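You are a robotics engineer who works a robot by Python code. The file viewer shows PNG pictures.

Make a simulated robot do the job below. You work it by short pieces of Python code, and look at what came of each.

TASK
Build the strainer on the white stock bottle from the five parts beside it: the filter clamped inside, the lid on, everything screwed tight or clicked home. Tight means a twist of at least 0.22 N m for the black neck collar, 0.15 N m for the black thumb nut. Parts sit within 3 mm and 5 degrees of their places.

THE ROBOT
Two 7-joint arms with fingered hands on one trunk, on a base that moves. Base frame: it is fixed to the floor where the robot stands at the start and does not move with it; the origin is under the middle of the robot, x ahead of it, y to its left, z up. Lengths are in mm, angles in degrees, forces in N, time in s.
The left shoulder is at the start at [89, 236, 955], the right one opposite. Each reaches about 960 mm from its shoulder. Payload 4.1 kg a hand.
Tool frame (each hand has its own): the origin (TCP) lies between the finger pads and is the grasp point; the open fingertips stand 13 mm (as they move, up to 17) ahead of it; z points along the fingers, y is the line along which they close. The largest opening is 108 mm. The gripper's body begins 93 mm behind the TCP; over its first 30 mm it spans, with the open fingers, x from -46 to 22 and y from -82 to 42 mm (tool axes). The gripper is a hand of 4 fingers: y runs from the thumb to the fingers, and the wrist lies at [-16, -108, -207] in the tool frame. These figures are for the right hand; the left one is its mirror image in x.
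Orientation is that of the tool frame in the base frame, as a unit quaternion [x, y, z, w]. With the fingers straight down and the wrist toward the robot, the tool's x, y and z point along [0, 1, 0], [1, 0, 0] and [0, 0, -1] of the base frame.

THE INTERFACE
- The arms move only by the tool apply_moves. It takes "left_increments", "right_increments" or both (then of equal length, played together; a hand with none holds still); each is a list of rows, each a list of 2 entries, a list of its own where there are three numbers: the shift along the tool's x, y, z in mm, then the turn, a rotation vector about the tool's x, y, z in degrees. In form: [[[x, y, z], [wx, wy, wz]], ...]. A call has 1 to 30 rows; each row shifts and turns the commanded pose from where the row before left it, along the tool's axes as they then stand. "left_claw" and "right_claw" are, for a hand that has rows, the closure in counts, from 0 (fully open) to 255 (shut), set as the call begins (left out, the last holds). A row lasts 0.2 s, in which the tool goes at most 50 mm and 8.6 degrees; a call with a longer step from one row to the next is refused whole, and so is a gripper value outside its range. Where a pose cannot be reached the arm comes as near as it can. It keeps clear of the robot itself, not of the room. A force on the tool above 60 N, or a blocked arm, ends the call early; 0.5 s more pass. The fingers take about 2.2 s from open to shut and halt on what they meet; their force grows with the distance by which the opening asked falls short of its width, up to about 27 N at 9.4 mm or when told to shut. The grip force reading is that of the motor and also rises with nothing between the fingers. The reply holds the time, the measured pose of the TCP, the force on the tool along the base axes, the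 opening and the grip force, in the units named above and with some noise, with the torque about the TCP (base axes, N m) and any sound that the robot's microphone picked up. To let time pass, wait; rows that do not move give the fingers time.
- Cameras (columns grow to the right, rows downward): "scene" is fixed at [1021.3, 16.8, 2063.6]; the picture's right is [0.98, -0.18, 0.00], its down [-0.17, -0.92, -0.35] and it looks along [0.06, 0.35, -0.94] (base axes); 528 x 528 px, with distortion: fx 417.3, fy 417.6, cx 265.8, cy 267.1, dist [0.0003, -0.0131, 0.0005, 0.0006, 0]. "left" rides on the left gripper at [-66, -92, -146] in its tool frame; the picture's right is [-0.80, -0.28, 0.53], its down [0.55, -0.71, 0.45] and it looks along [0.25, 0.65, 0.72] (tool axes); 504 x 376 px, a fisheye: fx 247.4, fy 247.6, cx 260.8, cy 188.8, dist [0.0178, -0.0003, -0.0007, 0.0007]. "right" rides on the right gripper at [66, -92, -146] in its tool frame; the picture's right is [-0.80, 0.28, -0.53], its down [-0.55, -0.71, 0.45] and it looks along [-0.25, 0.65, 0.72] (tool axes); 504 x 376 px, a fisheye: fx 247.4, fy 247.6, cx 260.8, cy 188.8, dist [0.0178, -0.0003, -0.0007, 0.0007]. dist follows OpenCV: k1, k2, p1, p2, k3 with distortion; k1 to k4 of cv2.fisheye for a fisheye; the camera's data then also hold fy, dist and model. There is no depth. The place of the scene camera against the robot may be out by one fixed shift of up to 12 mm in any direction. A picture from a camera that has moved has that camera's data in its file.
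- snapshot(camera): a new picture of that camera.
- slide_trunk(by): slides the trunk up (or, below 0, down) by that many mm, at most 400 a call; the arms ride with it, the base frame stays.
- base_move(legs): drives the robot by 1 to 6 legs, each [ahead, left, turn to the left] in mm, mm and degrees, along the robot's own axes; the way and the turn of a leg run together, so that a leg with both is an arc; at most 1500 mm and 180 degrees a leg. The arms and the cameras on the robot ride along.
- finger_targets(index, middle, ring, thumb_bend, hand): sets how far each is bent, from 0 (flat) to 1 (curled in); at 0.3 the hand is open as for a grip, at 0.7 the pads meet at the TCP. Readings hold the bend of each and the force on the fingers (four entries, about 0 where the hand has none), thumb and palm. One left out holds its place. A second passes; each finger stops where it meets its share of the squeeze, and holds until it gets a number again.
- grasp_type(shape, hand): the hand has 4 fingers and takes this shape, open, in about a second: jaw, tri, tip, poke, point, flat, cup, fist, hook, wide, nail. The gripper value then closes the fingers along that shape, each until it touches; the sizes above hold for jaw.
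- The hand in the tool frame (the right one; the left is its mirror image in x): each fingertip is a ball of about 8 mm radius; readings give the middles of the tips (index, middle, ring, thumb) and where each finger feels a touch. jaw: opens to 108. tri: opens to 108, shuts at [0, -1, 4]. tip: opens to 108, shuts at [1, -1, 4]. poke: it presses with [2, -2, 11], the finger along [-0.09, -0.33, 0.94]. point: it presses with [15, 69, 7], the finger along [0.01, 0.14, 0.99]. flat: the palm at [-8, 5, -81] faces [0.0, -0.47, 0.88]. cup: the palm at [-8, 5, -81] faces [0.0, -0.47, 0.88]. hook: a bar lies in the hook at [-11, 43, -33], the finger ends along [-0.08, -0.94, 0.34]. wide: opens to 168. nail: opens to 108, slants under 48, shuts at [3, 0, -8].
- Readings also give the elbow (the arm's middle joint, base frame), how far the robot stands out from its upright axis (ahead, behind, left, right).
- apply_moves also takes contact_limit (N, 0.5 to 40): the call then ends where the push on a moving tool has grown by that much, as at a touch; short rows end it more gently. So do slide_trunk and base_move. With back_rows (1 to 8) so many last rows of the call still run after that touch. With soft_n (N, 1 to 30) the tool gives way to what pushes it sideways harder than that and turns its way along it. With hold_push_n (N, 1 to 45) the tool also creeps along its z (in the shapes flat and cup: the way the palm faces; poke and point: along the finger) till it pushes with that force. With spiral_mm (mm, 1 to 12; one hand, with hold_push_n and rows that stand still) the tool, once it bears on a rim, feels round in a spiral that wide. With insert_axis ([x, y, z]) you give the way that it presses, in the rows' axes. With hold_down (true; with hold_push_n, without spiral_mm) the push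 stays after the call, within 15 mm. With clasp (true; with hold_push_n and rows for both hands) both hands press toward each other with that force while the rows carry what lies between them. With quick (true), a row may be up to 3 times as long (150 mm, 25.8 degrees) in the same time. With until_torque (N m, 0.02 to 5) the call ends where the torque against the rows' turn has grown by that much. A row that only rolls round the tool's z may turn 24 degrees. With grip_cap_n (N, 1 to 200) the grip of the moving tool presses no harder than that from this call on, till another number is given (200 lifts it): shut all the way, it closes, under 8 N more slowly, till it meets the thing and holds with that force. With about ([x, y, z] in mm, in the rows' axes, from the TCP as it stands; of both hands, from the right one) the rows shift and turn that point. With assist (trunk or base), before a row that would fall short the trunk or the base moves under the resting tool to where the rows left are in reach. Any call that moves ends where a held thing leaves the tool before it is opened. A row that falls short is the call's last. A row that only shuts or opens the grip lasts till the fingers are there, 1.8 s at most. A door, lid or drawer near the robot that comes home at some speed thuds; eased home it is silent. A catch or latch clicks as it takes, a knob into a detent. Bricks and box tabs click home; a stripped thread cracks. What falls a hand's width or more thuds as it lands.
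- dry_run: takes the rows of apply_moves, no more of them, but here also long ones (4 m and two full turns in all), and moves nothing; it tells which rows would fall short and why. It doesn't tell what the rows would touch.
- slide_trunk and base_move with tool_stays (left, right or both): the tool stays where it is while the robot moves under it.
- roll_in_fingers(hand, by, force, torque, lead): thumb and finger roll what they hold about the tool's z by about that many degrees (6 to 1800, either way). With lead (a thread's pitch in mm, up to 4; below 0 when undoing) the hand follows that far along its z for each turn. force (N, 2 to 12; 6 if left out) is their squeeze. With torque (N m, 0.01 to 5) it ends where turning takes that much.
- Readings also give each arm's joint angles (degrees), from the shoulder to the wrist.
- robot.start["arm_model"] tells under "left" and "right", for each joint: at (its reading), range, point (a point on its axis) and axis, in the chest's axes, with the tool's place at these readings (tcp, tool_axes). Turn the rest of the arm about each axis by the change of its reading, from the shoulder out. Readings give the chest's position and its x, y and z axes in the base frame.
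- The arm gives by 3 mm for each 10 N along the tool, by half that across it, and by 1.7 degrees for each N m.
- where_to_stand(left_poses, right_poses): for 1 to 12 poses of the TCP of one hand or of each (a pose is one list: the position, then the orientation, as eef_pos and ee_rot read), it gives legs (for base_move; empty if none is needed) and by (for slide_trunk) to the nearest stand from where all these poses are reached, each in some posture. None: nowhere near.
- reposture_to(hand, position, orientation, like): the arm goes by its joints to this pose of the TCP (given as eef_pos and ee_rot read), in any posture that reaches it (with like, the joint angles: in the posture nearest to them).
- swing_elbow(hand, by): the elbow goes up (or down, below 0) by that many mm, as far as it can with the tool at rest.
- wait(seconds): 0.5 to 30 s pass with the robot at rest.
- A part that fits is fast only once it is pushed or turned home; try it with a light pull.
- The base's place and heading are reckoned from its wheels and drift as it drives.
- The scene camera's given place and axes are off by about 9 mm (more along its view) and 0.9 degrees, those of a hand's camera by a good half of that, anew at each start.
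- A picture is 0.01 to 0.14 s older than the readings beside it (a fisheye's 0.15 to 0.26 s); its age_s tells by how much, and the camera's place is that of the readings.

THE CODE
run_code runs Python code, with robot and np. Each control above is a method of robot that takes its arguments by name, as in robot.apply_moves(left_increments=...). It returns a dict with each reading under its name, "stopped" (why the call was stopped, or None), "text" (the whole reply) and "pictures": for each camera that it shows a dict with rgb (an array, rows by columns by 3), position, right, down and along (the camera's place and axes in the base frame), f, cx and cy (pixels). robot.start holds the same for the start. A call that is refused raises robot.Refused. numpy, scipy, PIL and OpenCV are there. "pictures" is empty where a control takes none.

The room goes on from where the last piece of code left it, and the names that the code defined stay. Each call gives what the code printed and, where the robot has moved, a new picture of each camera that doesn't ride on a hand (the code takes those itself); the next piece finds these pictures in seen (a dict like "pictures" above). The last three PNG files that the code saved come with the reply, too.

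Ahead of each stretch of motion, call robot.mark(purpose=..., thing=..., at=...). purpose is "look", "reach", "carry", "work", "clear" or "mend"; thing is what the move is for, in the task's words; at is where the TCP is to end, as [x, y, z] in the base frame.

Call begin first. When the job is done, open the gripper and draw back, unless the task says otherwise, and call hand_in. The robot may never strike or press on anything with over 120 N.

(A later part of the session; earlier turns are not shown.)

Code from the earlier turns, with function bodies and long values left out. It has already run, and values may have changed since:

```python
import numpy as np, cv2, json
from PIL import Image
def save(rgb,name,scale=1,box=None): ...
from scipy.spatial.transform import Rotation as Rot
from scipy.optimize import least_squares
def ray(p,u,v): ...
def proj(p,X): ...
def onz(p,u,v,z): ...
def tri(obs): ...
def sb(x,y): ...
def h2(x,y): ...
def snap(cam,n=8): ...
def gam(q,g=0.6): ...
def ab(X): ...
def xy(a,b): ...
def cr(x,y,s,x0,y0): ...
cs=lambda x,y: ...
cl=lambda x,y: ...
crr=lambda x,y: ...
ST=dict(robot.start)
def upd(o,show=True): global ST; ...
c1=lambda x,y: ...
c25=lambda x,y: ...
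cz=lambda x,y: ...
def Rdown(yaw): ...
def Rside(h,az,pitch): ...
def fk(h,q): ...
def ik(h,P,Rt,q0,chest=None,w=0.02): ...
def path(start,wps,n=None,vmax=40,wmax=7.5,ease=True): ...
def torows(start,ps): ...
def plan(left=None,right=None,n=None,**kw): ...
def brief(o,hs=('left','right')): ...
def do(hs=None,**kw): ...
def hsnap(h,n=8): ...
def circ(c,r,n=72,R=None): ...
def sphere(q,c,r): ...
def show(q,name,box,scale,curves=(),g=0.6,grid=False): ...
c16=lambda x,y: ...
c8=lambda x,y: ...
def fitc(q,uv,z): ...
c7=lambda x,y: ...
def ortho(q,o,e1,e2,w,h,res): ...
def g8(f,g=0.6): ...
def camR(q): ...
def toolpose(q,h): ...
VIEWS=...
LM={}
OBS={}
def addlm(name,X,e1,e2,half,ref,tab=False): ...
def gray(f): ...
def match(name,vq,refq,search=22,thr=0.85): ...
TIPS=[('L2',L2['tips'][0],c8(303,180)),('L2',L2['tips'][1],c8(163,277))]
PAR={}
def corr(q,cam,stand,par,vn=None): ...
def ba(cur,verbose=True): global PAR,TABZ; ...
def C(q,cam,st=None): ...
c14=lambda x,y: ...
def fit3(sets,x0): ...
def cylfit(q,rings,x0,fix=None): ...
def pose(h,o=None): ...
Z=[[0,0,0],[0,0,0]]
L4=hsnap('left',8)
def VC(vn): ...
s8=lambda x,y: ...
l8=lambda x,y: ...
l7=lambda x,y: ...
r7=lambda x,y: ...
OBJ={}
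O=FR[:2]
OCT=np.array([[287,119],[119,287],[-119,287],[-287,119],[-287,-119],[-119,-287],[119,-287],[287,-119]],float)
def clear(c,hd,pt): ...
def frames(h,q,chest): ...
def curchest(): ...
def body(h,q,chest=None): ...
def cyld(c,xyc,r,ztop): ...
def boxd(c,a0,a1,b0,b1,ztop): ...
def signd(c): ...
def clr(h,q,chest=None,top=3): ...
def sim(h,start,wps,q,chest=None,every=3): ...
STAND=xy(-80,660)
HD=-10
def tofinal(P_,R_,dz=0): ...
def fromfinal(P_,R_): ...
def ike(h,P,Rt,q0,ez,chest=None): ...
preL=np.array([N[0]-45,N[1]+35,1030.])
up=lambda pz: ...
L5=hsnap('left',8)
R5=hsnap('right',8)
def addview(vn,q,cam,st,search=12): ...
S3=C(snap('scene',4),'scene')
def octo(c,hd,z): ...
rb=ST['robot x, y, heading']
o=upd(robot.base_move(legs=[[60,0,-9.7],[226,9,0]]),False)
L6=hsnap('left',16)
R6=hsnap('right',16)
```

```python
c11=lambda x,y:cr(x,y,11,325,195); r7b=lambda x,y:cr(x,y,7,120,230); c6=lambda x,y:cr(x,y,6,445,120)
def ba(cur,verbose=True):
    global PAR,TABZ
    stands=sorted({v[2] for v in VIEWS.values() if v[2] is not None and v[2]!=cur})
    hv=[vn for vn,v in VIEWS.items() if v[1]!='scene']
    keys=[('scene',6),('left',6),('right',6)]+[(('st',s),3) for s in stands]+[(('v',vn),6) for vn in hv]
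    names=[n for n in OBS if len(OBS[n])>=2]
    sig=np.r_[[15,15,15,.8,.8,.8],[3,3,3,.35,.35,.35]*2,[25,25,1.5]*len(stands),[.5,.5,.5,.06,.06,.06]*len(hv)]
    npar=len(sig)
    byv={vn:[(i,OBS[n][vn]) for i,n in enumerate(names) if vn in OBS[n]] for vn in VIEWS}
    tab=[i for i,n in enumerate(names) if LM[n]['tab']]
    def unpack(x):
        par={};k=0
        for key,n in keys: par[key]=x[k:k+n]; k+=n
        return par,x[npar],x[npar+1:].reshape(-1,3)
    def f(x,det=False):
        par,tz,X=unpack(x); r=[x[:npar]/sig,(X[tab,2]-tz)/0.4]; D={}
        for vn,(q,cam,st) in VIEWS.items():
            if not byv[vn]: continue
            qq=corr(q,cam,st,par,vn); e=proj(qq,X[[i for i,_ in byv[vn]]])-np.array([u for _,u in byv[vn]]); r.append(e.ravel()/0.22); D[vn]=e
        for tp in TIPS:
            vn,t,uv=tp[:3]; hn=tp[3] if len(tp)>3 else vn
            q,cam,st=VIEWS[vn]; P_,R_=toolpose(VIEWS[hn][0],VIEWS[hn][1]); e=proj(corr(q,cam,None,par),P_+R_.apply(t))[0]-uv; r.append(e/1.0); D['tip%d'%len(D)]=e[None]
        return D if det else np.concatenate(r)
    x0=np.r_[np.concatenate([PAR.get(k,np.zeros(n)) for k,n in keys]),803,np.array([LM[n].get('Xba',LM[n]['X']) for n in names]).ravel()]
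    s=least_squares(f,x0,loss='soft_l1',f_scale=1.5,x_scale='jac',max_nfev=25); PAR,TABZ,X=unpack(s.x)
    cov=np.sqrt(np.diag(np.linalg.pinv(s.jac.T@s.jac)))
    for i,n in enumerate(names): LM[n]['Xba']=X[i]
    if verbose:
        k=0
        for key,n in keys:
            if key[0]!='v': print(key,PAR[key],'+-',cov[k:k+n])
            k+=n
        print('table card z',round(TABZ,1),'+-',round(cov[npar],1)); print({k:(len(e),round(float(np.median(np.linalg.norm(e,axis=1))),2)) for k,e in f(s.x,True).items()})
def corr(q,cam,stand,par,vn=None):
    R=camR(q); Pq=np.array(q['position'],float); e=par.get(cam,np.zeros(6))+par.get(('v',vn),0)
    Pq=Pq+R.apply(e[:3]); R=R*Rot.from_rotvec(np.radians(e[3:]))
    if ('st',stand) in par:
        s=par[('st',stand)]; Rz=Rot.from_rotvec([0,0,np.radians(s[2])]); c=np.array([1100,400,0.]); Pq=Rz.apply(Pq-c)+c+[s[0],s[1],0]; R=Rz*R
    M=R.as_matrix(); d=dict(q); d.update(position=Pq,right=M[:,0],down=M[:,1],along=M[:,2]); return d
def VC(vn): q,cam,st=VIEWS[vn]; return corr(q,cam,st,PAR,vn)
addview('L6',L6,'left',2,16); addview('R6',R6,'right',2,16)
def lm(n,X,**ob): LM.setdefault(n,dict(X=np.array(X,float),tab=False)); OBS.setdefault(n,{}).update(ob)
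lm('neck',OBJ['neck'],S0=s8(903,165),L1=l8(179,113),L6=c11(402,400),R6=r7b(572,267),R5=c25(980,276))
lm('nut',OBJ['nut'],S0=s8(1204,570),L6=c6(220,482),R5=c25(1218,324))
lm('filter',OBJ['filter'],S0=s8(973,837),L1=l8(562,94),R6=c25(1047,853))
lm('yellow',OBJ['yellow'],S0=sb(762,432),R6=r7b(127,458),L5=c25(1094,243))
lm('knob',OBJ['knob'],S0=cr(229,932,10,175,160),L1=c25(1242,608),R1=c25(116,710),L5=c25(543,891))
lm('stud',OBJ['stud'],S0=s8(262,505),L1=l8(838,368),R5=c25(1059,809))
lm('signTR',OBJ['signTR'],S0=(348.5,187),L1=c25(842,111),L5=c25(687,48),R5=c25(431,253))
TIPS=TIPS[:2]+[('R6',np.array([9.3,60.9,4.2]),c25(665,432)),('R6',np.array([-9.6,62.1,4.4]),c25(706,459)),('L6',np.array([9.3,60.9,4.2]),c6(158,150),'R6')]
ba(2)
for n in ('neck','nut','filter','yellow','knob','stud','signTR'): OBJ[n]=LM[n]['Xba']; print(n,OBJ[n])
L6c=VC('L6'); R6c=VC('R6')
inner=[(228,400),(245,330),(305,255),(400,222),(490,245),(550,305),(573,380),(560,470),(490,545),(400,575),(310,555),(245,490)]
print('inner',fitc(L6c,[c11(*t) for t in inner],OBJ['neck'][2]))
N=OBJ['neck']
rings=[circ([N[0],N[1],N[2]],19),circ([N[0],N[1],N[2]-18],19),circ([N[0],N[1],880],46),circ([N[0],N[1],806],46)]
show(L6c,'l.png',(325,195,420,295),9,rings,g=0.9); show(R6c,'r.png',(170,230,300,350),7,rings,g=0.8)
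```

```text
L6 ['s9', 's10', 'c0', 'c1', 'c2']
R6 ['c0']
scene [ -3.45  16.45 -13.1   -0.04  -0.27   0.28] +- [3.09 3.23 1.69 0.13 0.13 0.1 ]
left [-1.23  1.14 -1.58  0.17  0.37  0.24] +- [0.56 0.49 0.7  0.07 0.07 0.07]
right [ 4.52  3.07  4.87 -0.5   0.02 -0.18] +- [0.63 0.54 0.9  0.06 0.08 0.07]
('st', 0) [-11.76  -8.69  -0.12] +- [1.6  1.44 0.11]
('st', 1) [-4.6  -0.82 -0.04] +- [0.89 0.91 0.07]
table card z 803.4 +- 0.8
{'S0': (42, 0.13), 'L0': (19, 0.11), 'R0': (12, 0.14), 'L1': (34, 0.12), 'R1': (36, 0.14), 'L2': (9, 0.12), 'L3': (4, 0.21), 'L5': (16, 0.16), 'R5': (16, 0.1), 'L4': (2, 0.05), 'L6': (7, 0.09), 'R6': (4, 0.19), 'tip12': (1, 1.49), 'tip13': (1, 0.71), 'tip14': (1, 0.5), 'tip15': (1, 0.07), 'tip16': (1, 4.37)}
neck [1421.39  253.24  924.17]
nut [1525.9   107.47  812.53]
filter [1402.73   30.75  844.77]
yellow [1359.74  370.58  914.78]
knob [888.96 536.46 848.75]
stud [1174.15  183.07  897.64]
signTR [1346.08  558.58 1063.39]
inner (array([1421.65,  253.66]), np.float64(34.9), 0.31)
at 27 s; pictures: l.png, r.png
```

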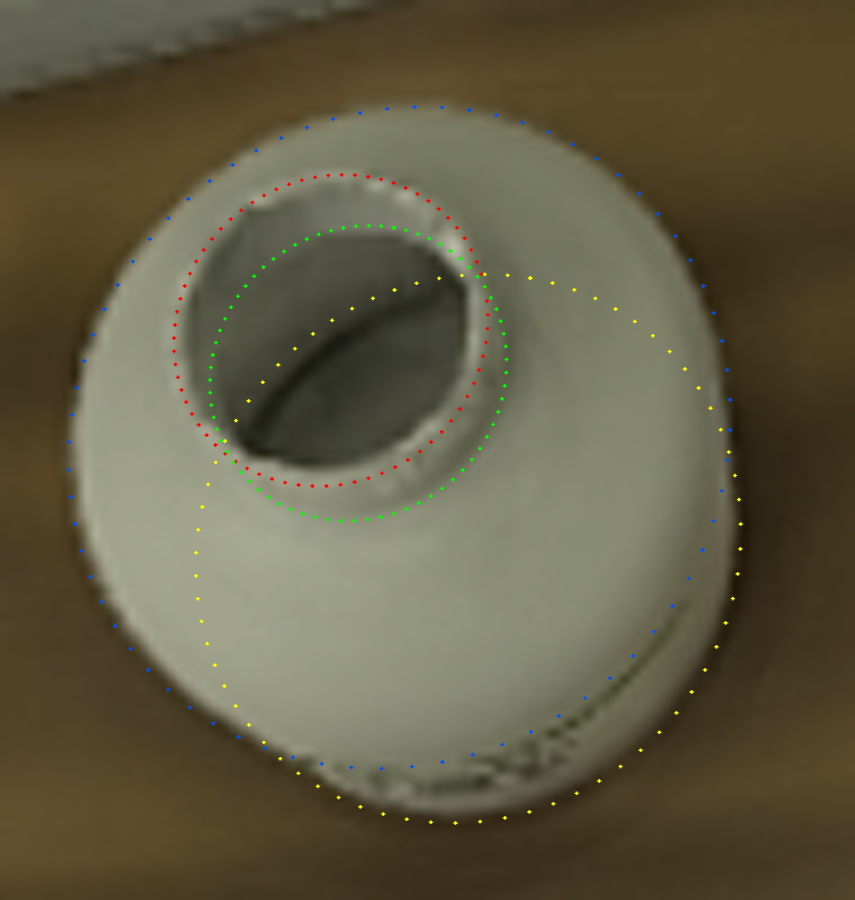

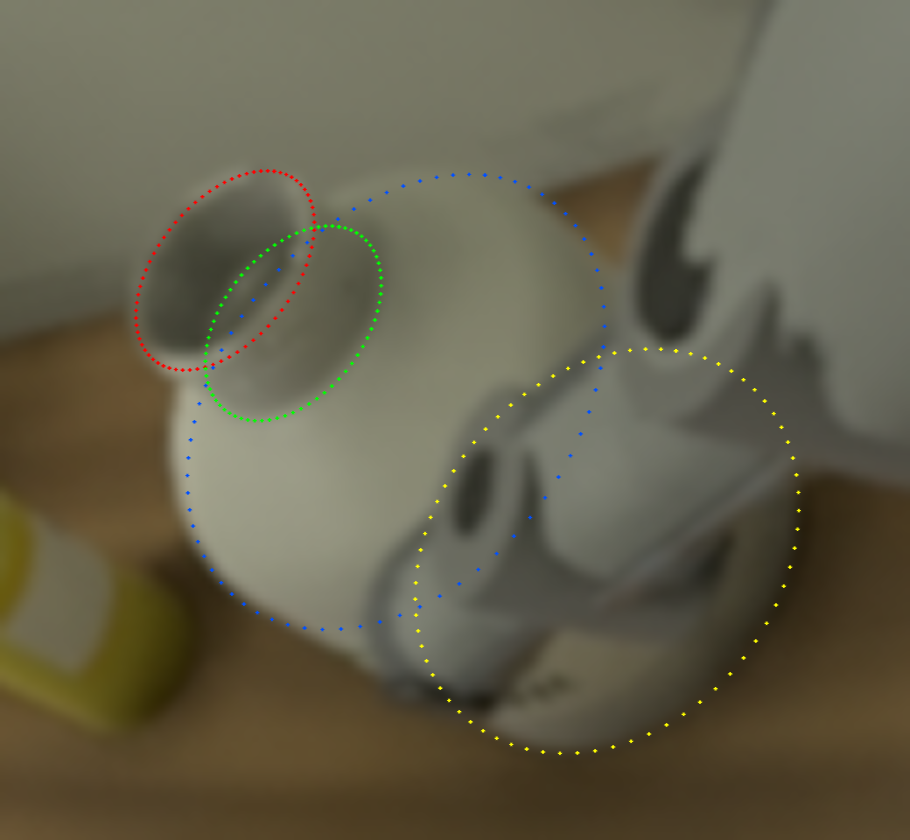

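```python
O=O+PAR[('st',1)][:2]; OBJ['bowl']=np.r_[OBJ['stud'][:2],874]
Rg=Rside('right',95,25); zg=Rg.apply([0,0,1]); G=np.array([N[0],N[1],856.])+3*np.array([np.cos(np.radians(95)),np.sin(np.radians(95)),0])
wpR=[(G-80*zg,Rg),(G,Rg)]
cl_=np.array([-2.8,-1.2,0]); RL=Rdown(45); tL=np.array([N[0],N[1],968.])-RL.apply(cl_)
q=sim('right',pose('right'),wpR,np.array(ST['right_joint angles']),None,2)
pl=plan(left=[(tL,RL)],right=wpR,vmax=25); print(len(pl['left_increments']))
d=robot.dry_run(**pl); print(d['text'])
if 'every row is in reach' in d['text']:
    robot.mark(purpose='reach',thing='white stock bottle',at=[float(x) for x in G])
    o=do(**pl)
L7=hsnap('left',8); R7=hsnap('right',8)
save(gam(L7),'l.png',2.5); save(gam(R7),'r.png',2.5)
print(pose('left')[0],tL,pose('right')[0],G)
```

```text
[1432  146  960] [ 46  37 -25  76 100 -53  23] e0 elb [1001  -83 1009] [('rack', 117), ('filter', 121), ('table', 131)]
[1428  178  896] [ 43  32 -27  75  98 -49  19] e0 elb [995 -60 978] [('filter', 57), ('rack', 91), ('table', 100)]
[1423  237  861] [ 41  28 -31  76  93 -43  22] e0 elb [995 -32 956] [('filter', 43), ('table', 65), ('rack', 66)]
[1421  256  856] [ 41  26 -33  77  90 -42  24] e0 elb [996 -24 951] [('filter', 46), ('table', 60), ('rack', 63)]
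9
every row is in reach
left fingertips at the last pose, as now bent (base frame): [[1445.0, 270.0, 963.0], [1432.0, 282.0, 963.0], [1398.0, 274.0, 1038.0], [1398.0, 238.0, 964.0]]
right fingertips at the last pose, as now bent (base frame): [[1481.0, 268.0, 862.0], [1483.0, 260.0, 845.0], [1484.0, 249.0, 830.0], [1360.0, 249.0, 849.0]]
t 30.5 stopped: None
left [1421.9  257.5  967.9] yaw 45.0 z [0.001, 0.002, -1.0] F [0.4, 0.2, -0.4] T [-0.02, 0.02, 0.0] w 38.7 grip 13.9 ff [7.1, 5.8, 0.0, 0.0, 12.5, 0.1]
   q [97.1, 18.3, -94.8, 76.9, 74.2, -95.2, 132.7] elbow [1205.7, 507.6, 1252.1] tips [[-9.3, 26.5, 3.7], [9.4, 24.7, 3.9], [26.4, -3.4, -70.5], [1.6, -30.2, 2.5]]
right [1422.9  257.3  855. ] yaw 4.9 z [-0.076, 0.903, -0.423] F [-1.0, 0.3, -0.3] T [0.0, 0.0, 0.01] w 107.8 grip 0.0 ff [0.0, 0.0, 0.1, 0.1, 0.0, 0.1]
   q [40.2, 26.9, -32.8, 78.0, 90.1, -41.1, 24.4] elbow [992.0, -24.4, 952.3] tips [[9.3, 60.9, 4.2], [-9.6, 62.1, 4.4], [-28.3, 62.9, 0.2], [-7.4, -60.9, 2.3]]
  > left_touch: [[-8.3, 20.4, 4.5], [6.7, 19.7, 4.6], -, [1.5, -23.4, 3.4]]
  > left joints allow a turn about the tool's z of: [170.0, -40.0]
  > right joints allow a turn about the tool's z of: [110.0, -50.0]
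[1421.37  258.03  967.27] [1420.26  256.07  968.  ] [1422.43  256.27  854.75] [1421.13  256.23  856.  ]
at 31 s; pictures: scene, l.png, r.png
```

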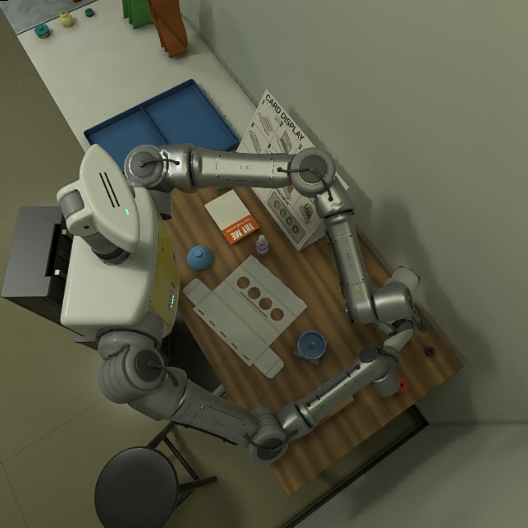

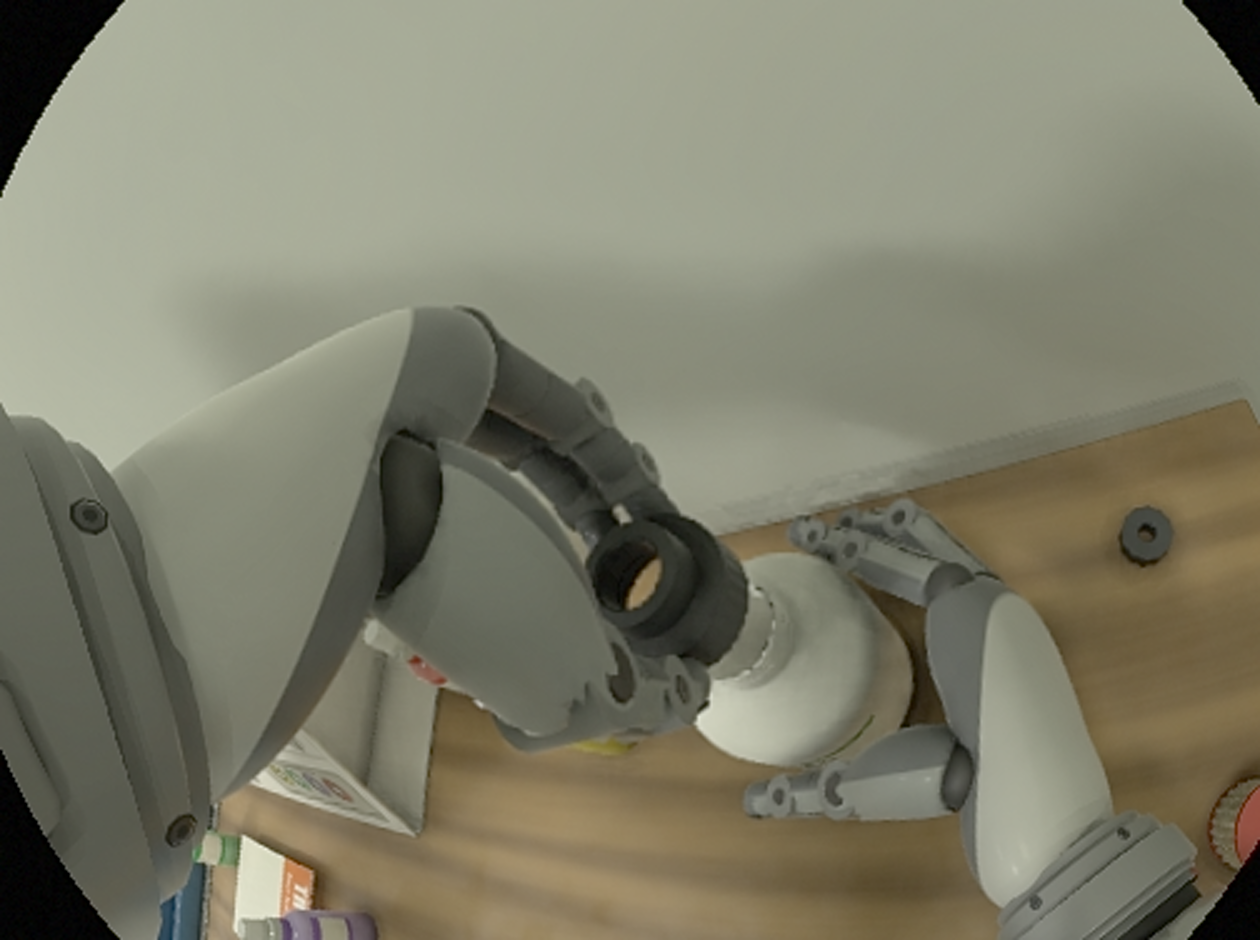

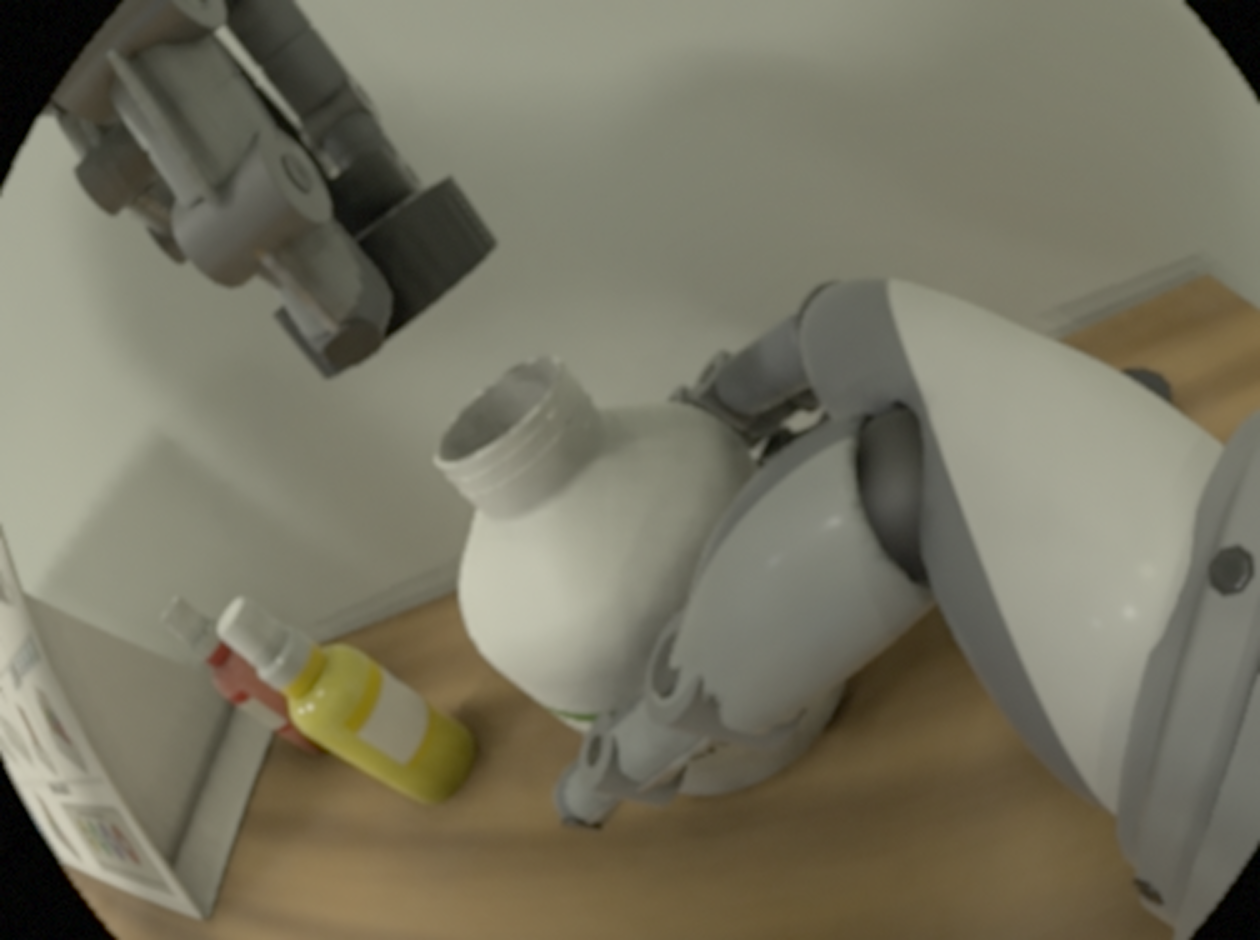

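```python
o=do(right_increments=[Z],right_claw=255,grip_cap_n=14)
L8=hsnap('left',12); R8=hsnap('right',12); L8c=C(L8,'left'); R8c=C(R8,'right')
Pl,Rl=pose('left'); print(Pl,pose('right')[0])
cc=Pl+Rl.apply([-2.8,-1.2,0])
rings=[circ([N[0],N[1],N[2]],19),circ([N[0],N[1],N[2]-18],19),circ(cc+[0,0,2],23.5),circ(cc+[0,0,-14],23.5),circ(cc+[0,0,14],16),circ(cc+[0,0,14],10.5)]
show(L8c,'l.png',(225,195,345,295),10,rings,g=0.5); show(R8c,'r.png',(100,50,260,220),7,rings,g=0.6)
```

```text
t 32.0 stopped: None
right [1422.8  257.2  854.9] yaw 4.9 z [-0.076, 0.903, -0.423] F [-0.2, -0.1, 0.0] T [-0.02, 0.03, 0.03] w 84.3 grip 14.4 ff [4.2, 3.0, 1.9, 0.0, 9.1, 0.0]
   q [40.2, 26.9, -32.8, 78.0, 90.1, -41.1, 24.4] elbow [992.0, -24.4, 952.3] tips [[9.2, 49.0, 4.0], [-9.9, 49.9, 4.1], [-26.8, 50.0, 0.1], [-5.1, -49.5, 2.5]]
  > left_mean force: [-0.39, 0.09, 0.04]
  > left_touch: [[-9.0, 21.2, 4.8], [6.7, 20.3, 4.3], -, [1.1, -24.1, 2.8]]
  > right_mean force: [-0.12, 0.01, 0.0]
  > right_touch: [[8.0, 43.7, 3.7], [-9.2, 44.9, 3.9], [-27.4, 44.4, -0.1], [-6.1, -44.0, 2.8]]
  > right joints allow a turn about the tool's z of: [110.0, -50.0]
[1421.36  258.04  967.28] [1422.38  256.18  854.63]
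at 32 s; pictures: scene, l.png, r.png
```

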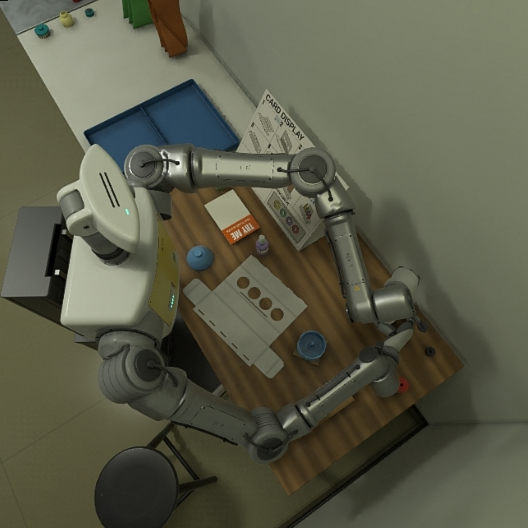

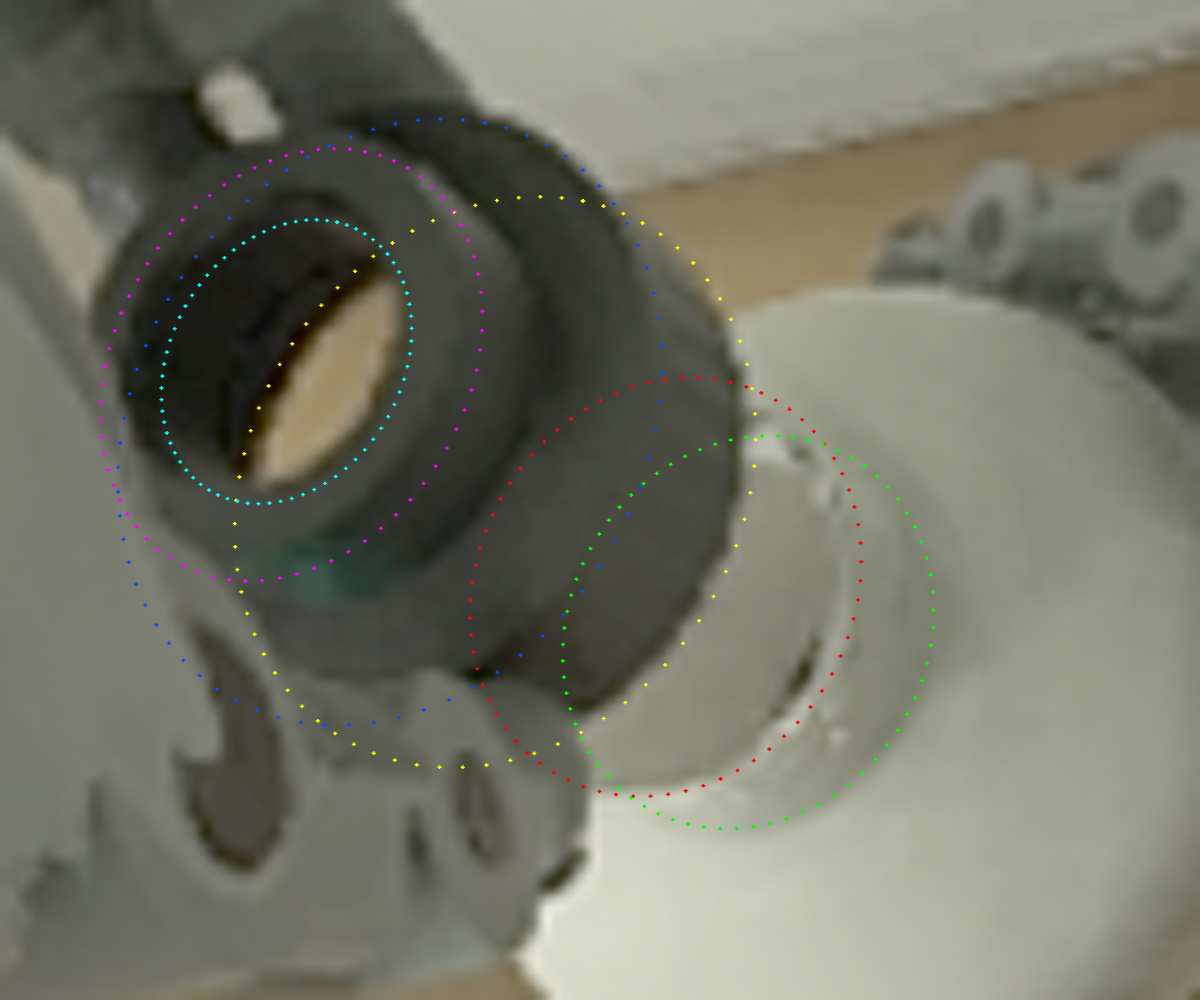

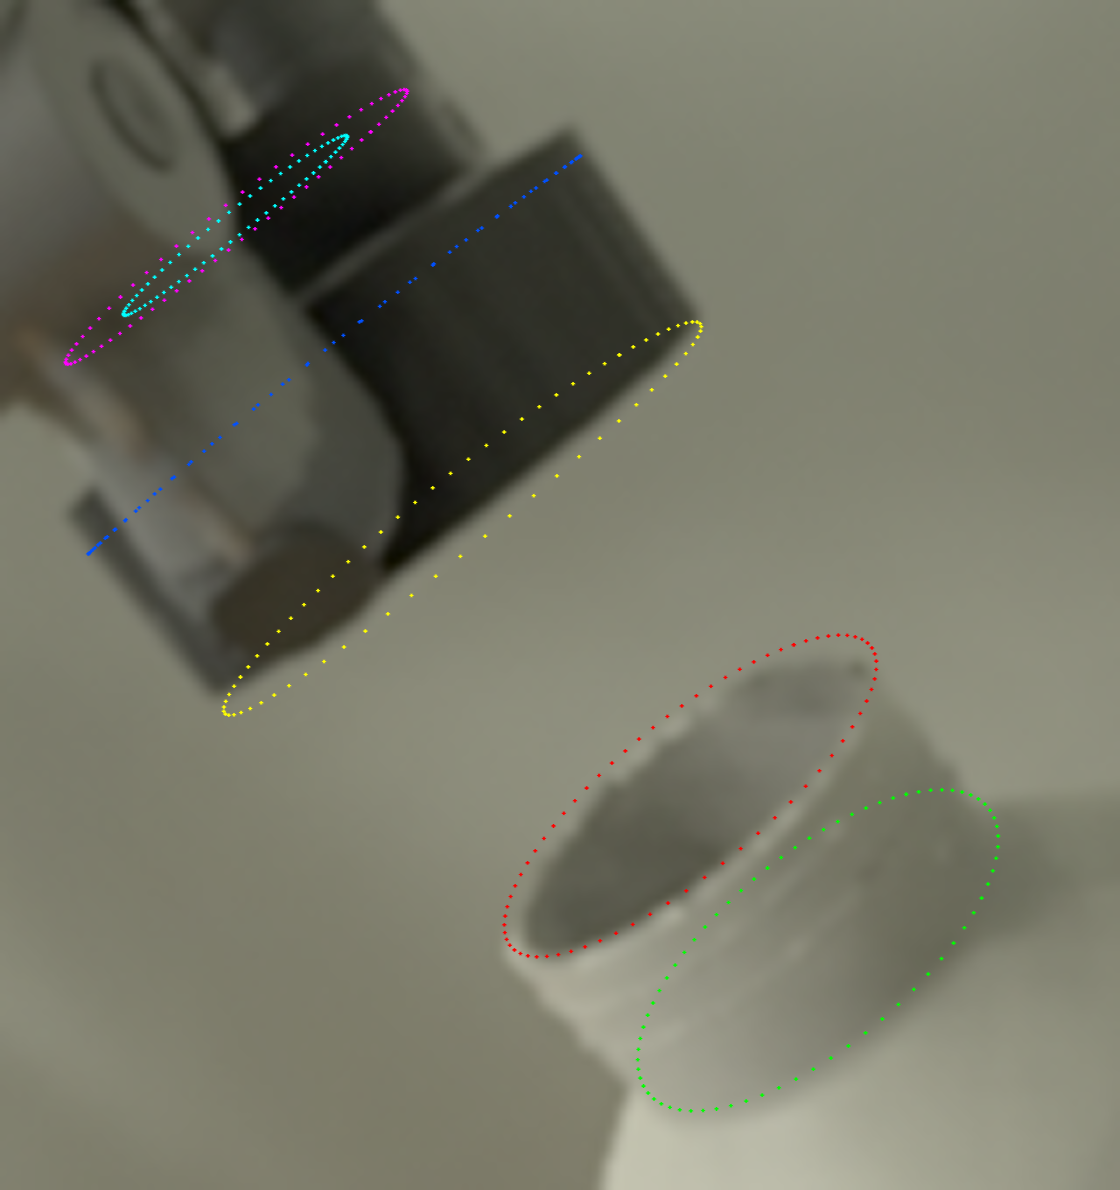

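```python
def ringres(q,c,r,R,uv):
    P=proj(q,circ(c,r,n=180,R=R)); A=P[:-1]; B=P[1:]; d=B-A; out=[]
    area=np.sum(A[:,0]*B[:,1]-A[:,1]*B[:,0])
    for u in np.array(uv):
        t=np.clip(((u-A)*d).sum(1)/(d*d).sum(1),0,1); e=u-(A+t[:,None]*d); k=np.argmin((e*e).sum(1))
        out.append(np.linalg.norm(e[k])*np.sign(d[k,0]*e[k,1]-d[k,1]*e[k,0])*np.sign(area))
    return np.array(out)
def hullres(q,pts3,uv):
    H=cv2.convexHull(proj(q,pts3).astype(np.float32)*100)[:,0,:].astype(float)/100
    P=proj(q,pts3); idx=cv2.convexHull(P.astype(np.float32),returnPoints=False)[:,0]; H=P[idx]
    A=H; d=np.roll(H,-1,0)-H; out=[]
    for u in np.array(uv):
        t=np.clip(((u-A)*d).sum(1)/np.maximum((d*d).sum(1),1e-12),0,1); e=u-(A+t[:,None]*d); k=np.argmin((e*e).sum(1))
        out.append(np.linalg.norm(e[k])*np.sign(d[k,0]*e[k,1]-d[k,1]*e[k,0]))
    return np.array(out)
a10=lambda L:[cr(x,y,10,225,195) for x,y in L]; b7=lambda L:[cr(x,y,7,100,50) for x,y in L]
Lsk=a10([(340,110),(420,102),(520,122),(590,175),(660,245),(720,310),(742,400),(738,500),(705,590),(640,675),(590,708)])
Lho=a10([(135,365),(175,260),(240,200),(300,188),(370,220),(402,300),(385,390),(330,460),(260,487),(190,470),(145,420)])
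Lso=a10([(93,310),(130,225),(200,155),(330,135),(420,175)])
Rsk=b7([(500,160),(560,128),(590,150),(640,225),(690,298),(660,355),(550,445),(400,562),(205,683),(140,603),(78,527),(85,495)])
def f(x):
    c=x[:3]; R=Rot.from_rotvec(np.radians([x[3],x[4],0])); r1,h1,r2,h2,r3=x[5:10]; ax=R.apply([0,0,1])
    sk=np.vstack([circ(c,r1,180,R),circ(c+h1*ax,r1,180,R)])
    return np.r_[hullres(L8c,sk,Lsk),ringres(L8c,c+(h1+h2)*ax,r3,R,Lho),ringres(L8c,c+(h1+h2)*ax,r2,R,Lso),hullres(R8c,sk,Rsk),(h2-12)/3]
s=least_squares(f,np.r_[cc+[0,0,-13],0,0,23.5,17,16,12,10.5],diff_step=1e-5); print(s.x,np.std(s.fun)); xc=s.x
Rn=b7([(522,915),(560,845),(640,760),(730,692),(820,660),(865,668),(855,720),(790,812),(690,895),(600,945),(548,955)])
Ln=a10([(800,447),(832,500),(842,570),(825,650),(785,720),(720,768),(650,788)])
def f2(x): return np.r_[ringres(R8c,x[:3],x[3],None,Rn),ringres(L8c,x[:3],x[3],None,Ln)]
s2=least_squares(f2,np.r_[N,17.4]); print(s2.x,np.std(s2.fun))
c=xc[:3]; R=Rot.from_rotvec(np.radians([xc[3],xc[4],0])); ax=R.apply([0,0,1])
rings=[circ(s2.x[:3],s2.x[3]),circ(s2.x[:3]-[0,0,18],19),circ(c+xc[6]*ax,xc[5],R=R),circ(c,xc[5],R=R),circ(c+(xc[6]+xc[8])*ax,xc[7],R=R),circ(c+(xc[6]+xc[8])*ax,xc[9],R=R)]
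show(L8c,'l.png',(225,195,345,295),8,rings,g=0.5); show(R8c,'r.png',(100,50,260,220),6,rings,g=0.6)
print('collar bottom in tool',Rl.inv().apply(c-Pl),'axis in tool',Rl.inv().apply(ax), Rl.apply([0,0,1])*57.3)
```

```text
[1422.81  255.08  955.85    2.35    0.04   23.4    16.73   15.59   13.05
   10.78] 0.43396270150342636
[1421.07  253.47  923.09   17.59] 0.273347431517886
collar bottom in tool [-3.12 -1.1  11.42] axis in tool [-0.03 -0.03 -1.  ] [  0.09   0.13 -57.3 ]
at 32 s; pictures: l.png, r.png
```

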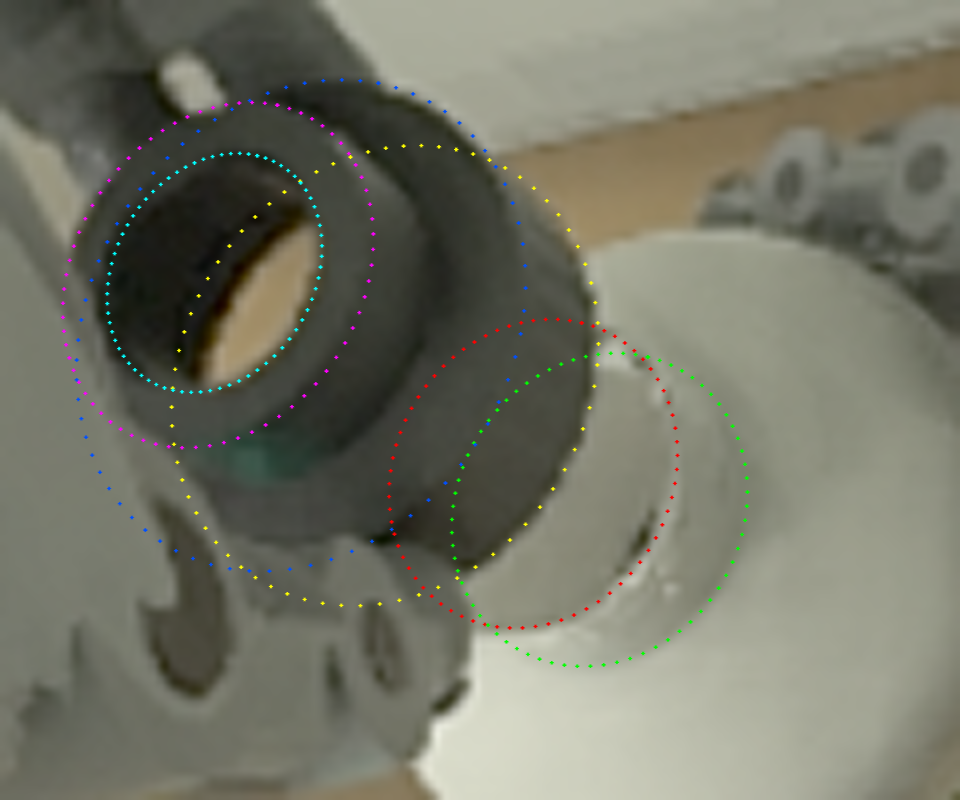

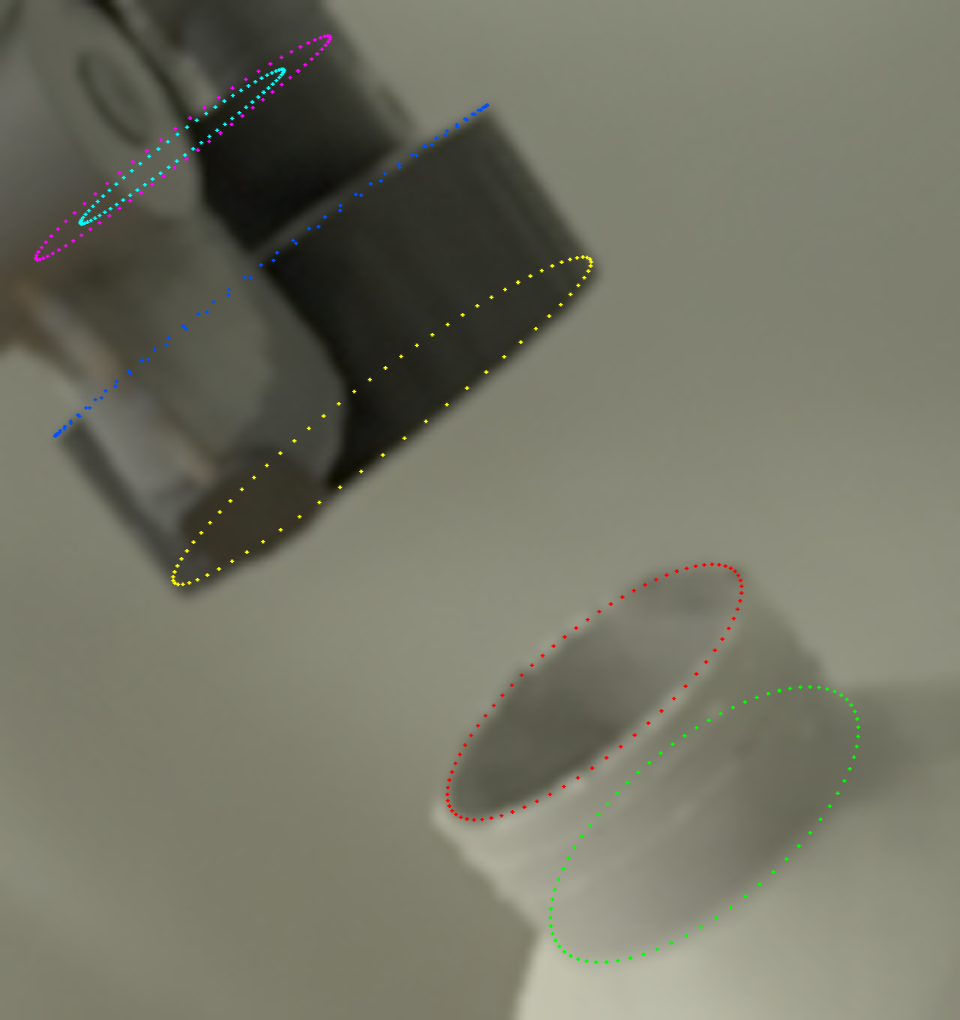

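```python
from scipy.ndimage import map_coordinates, gaussian_filter1d
def edge(q,uv,nrm,rad=2.5,sign=0,chan=None,sm=0.6):
    f=q['f32']; g=f.mean(2) if chan is None else f@np.array(chan,float)
    t=np.arange(-rad-1.5,rad+1.51,0.1); tn=np.array([-nrm[1],nrm[0]])
    pr=np.mean([map_coordinates(g,[uv[1]+t*nrm[1]+k*tn[1],uv[0]+t*nrm[0]+k*tn[0]],order=1) for k in (-1,-.5,0,.5,1)],0)
    d=gaussian_filter1d(pr,sm*10,order=1)*10; d=np.abs(d) if sign==0 else d*sign; d[np.abs(t)>rad]=0; k=np.argmax(d)
    return np.array(uv)+t[k]*np.array(nrm),d[k]
def snapline(q,pts,step=1.5,**kw):
    pts=np.array(pts); out=[]
    for a,b in zip(pts[:-1],pts[1:]):
        L=np.linalg.norm(b-a); d=(b-a)/L; nr=np.array([d[1],-d[0]])
        for t in np.arange(step/2,L,step): out.append(edge(q,a+d*t,nr,**kw)[0])
    return np.array(out)
Rright=snapline(R8c,b7([(592,152),(688,292)])); Rbot=snapline(R8c,b7([(680,340),(550,445),(410,553)])); Rleft=snapline(R8c,b7([(200,678),(85,535)])); Rtop=snapline(R8c,b7([(500,160),(555,131)]))
Lout=np.vstack([snapline(L8c,a10([(500,115),(550,138),(600,182)])),snapline(L8c,a10([(650,232),(715,300),(742,380),(740,480),(705,590),(640,675),(600,702)]))])
Lh=snapline(L8c,a10([(135,365),(175,260),(240,200),(300,188),(365,215)]),rad=1.5); Lh2=snapline(L8c,a10([(400,320),(385,390),(330,460),(280,483)]),rad=1.5)
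Lh3=snapline(L8c,a10([(230,484),(190,470),(145,420)]),rad=1.5)
def f(x,fix=None):
    c=x[:3]; R=Rot.from_rotvec(np.radians([x[3],x[4],0])); r1,h1,r2,h2,r3=x[5:10]; ax=R.apply([0,0,1])
    sk=np.vstack([circ(c,r1,180,R),circ(c+h1*ax,r1,180,R)])
    return np.r_[hullres(L8c,sk,Lout),ringres(L8c,c+(h1+h2)*ax,r3,R,np.vstack([Lh,Lh2,Lh3])),ringres(L8c,c+(h1+h2)*ax,r2,R,Lso),hullres(R8c,sk,np.vstack([Rright,Rbot,Rleft,Rtop])),(h2-12)/3]
s=least_squares(f,xc,x_scale='jac',diff_step=None,loss='soft_l1',f_scale=.3); print(s.x,np.std(s.fun)); print(np.sqrt(np.diag(np.linalg.pinv(s.jac.T@s.jac)))*0.3); xc=s.x
c=xc[:3]; R=Rot.from_rotvec(np.radians([xc[3],xc[4],0])); ax=R.apply([0,0,1])
print('collar bottom in tool',Rl.inv().apply(c-Pl),'axis in tool',np.degrees(Rl.inv().apply(ax))[:2])
A=np.hstack([cv2.resize(gam(q,0.45)[195:285,225:310],None,fx=7,fy=7,interpolation=cv2.INTER_CUBIC) for q in (L4,L8)]); Image.fromarray(A).save('a.png')
```

```text
[1422.43  255.18  955.47    3.      0.73   23.45   17.3    15.22   13.92
   10.61] 0.4938610325108754
[0.07 0.08 0.2  0.49 0.22 0.04 0.23 0.23 0.37 0.1 ]
collar bottom in tool [-2.79 -1.3  11.8 ] axis in tool [-2.61 -1.45]
at 32 s; pictures: a.png
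```

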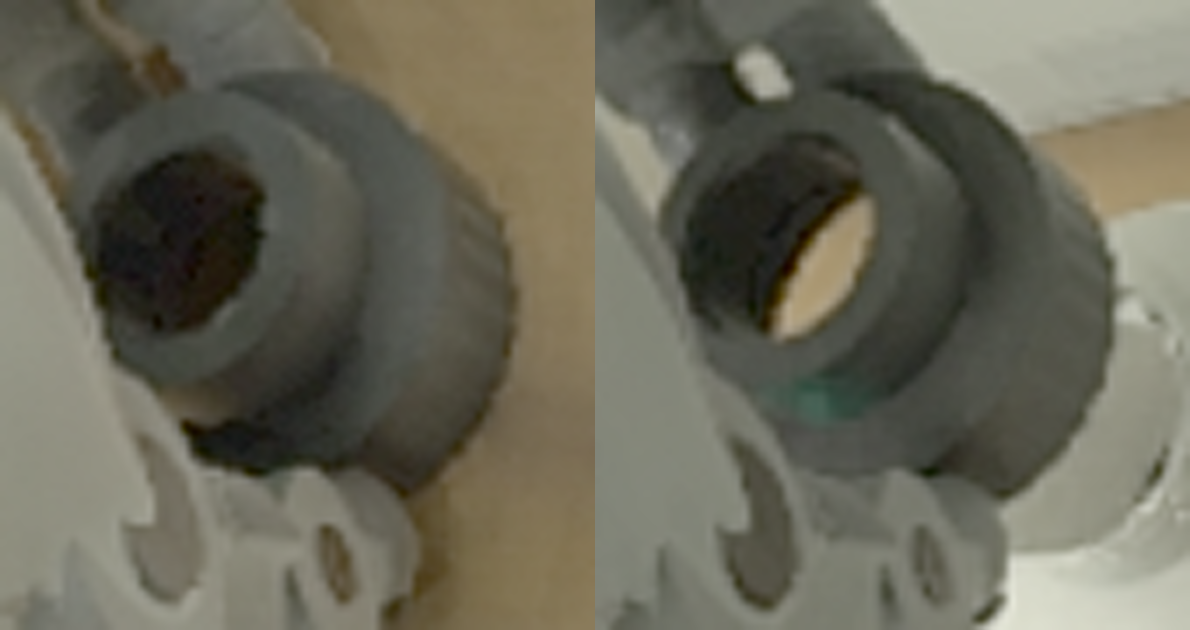

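```python
NK=np.array([1421.1,253.45,923.3]); cb=np.array([1422.55,255.15,955.6])
cb_t=Rl.inv().apply(cb-Pl); Rfix=Rot.from_rotvec(np.radians([-2.5,-0.45,0])); RL2=Rfix*Rl
tgt=np.array([NK[0],NK[1],NK[2]+5])-RL2.apply(cb_t)
robot.mark(purpose='carry',thing='black neck collar',at=[float(x) for x in tgt-[0,0,14]])
o=do(**plan(left=[(tgt,RL2)],vmax=10))
L9=hsnap('left',12); R9=hsnap('right',12); L9c=C(L9,'left'); R9c=C(R9,'right'); Pl9,Rl9=pose('left'); print(Pl9,tgt,Pl9+Rl9.apply(cb_t))
c=np.array([NK[0],NK[1],NK[2]+5])
rings=[circ(NK,19),circ(NK-[0,0,18],19),circ(c+[0,0,17],23.45),circ(c,23.45),circ(c+[0,0,30.5],15.5),circ(c+[0,0,30.5],10.7)]
show(L9c,'l.png',(225,195,345,295),8,rings,g=0.5); show(R9c,'r.png',(130,90,260,220),8,rings,g=0.6)
```

```text
t 33.3 stopped: None
left [1421.2  256.   938.8] yaw 45.0 z [0.009, -0.047, -0.999] F [0.9, -0.5, -0.3] T [0.0, -0.01, -0.01] w 38.7 grip 13.8 ff [7.1, 5.6, 0.0, 0.0, 12.5, 0.0]
   q [95.4, 18.8, -96.1, 78.4, 72.9, -91.5, 135.6] elbow [1210.8, 514.7, 1238.0] tips [[-9.9, 24.8, 4.9], [9.4, 24.7, 3.9], [26.4, -3.4, -70.5], [1.6, -30.2, 2.5]]
  > left_touch: [[-8.7, 20.5, 5.1], [7.7, 19.7, 3.8], -, [0.6, -23.8, 2.9]]
  > right_touch: [[8.0, 42.6, 4.7], [-9.2, 43.3, 4.3], [-26.4, 43.6, -0.2], [-5.7, -44.5, 3.5]]
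  > left joints allow a turn about the tool's z of: [100.0, -40.0]
[1421.35  257.23  940.33] [1419.82  256.85  939.83] [1422.6   253.79  928.8 ]
at 33 s; pictures: scene, l.png, r.png
```

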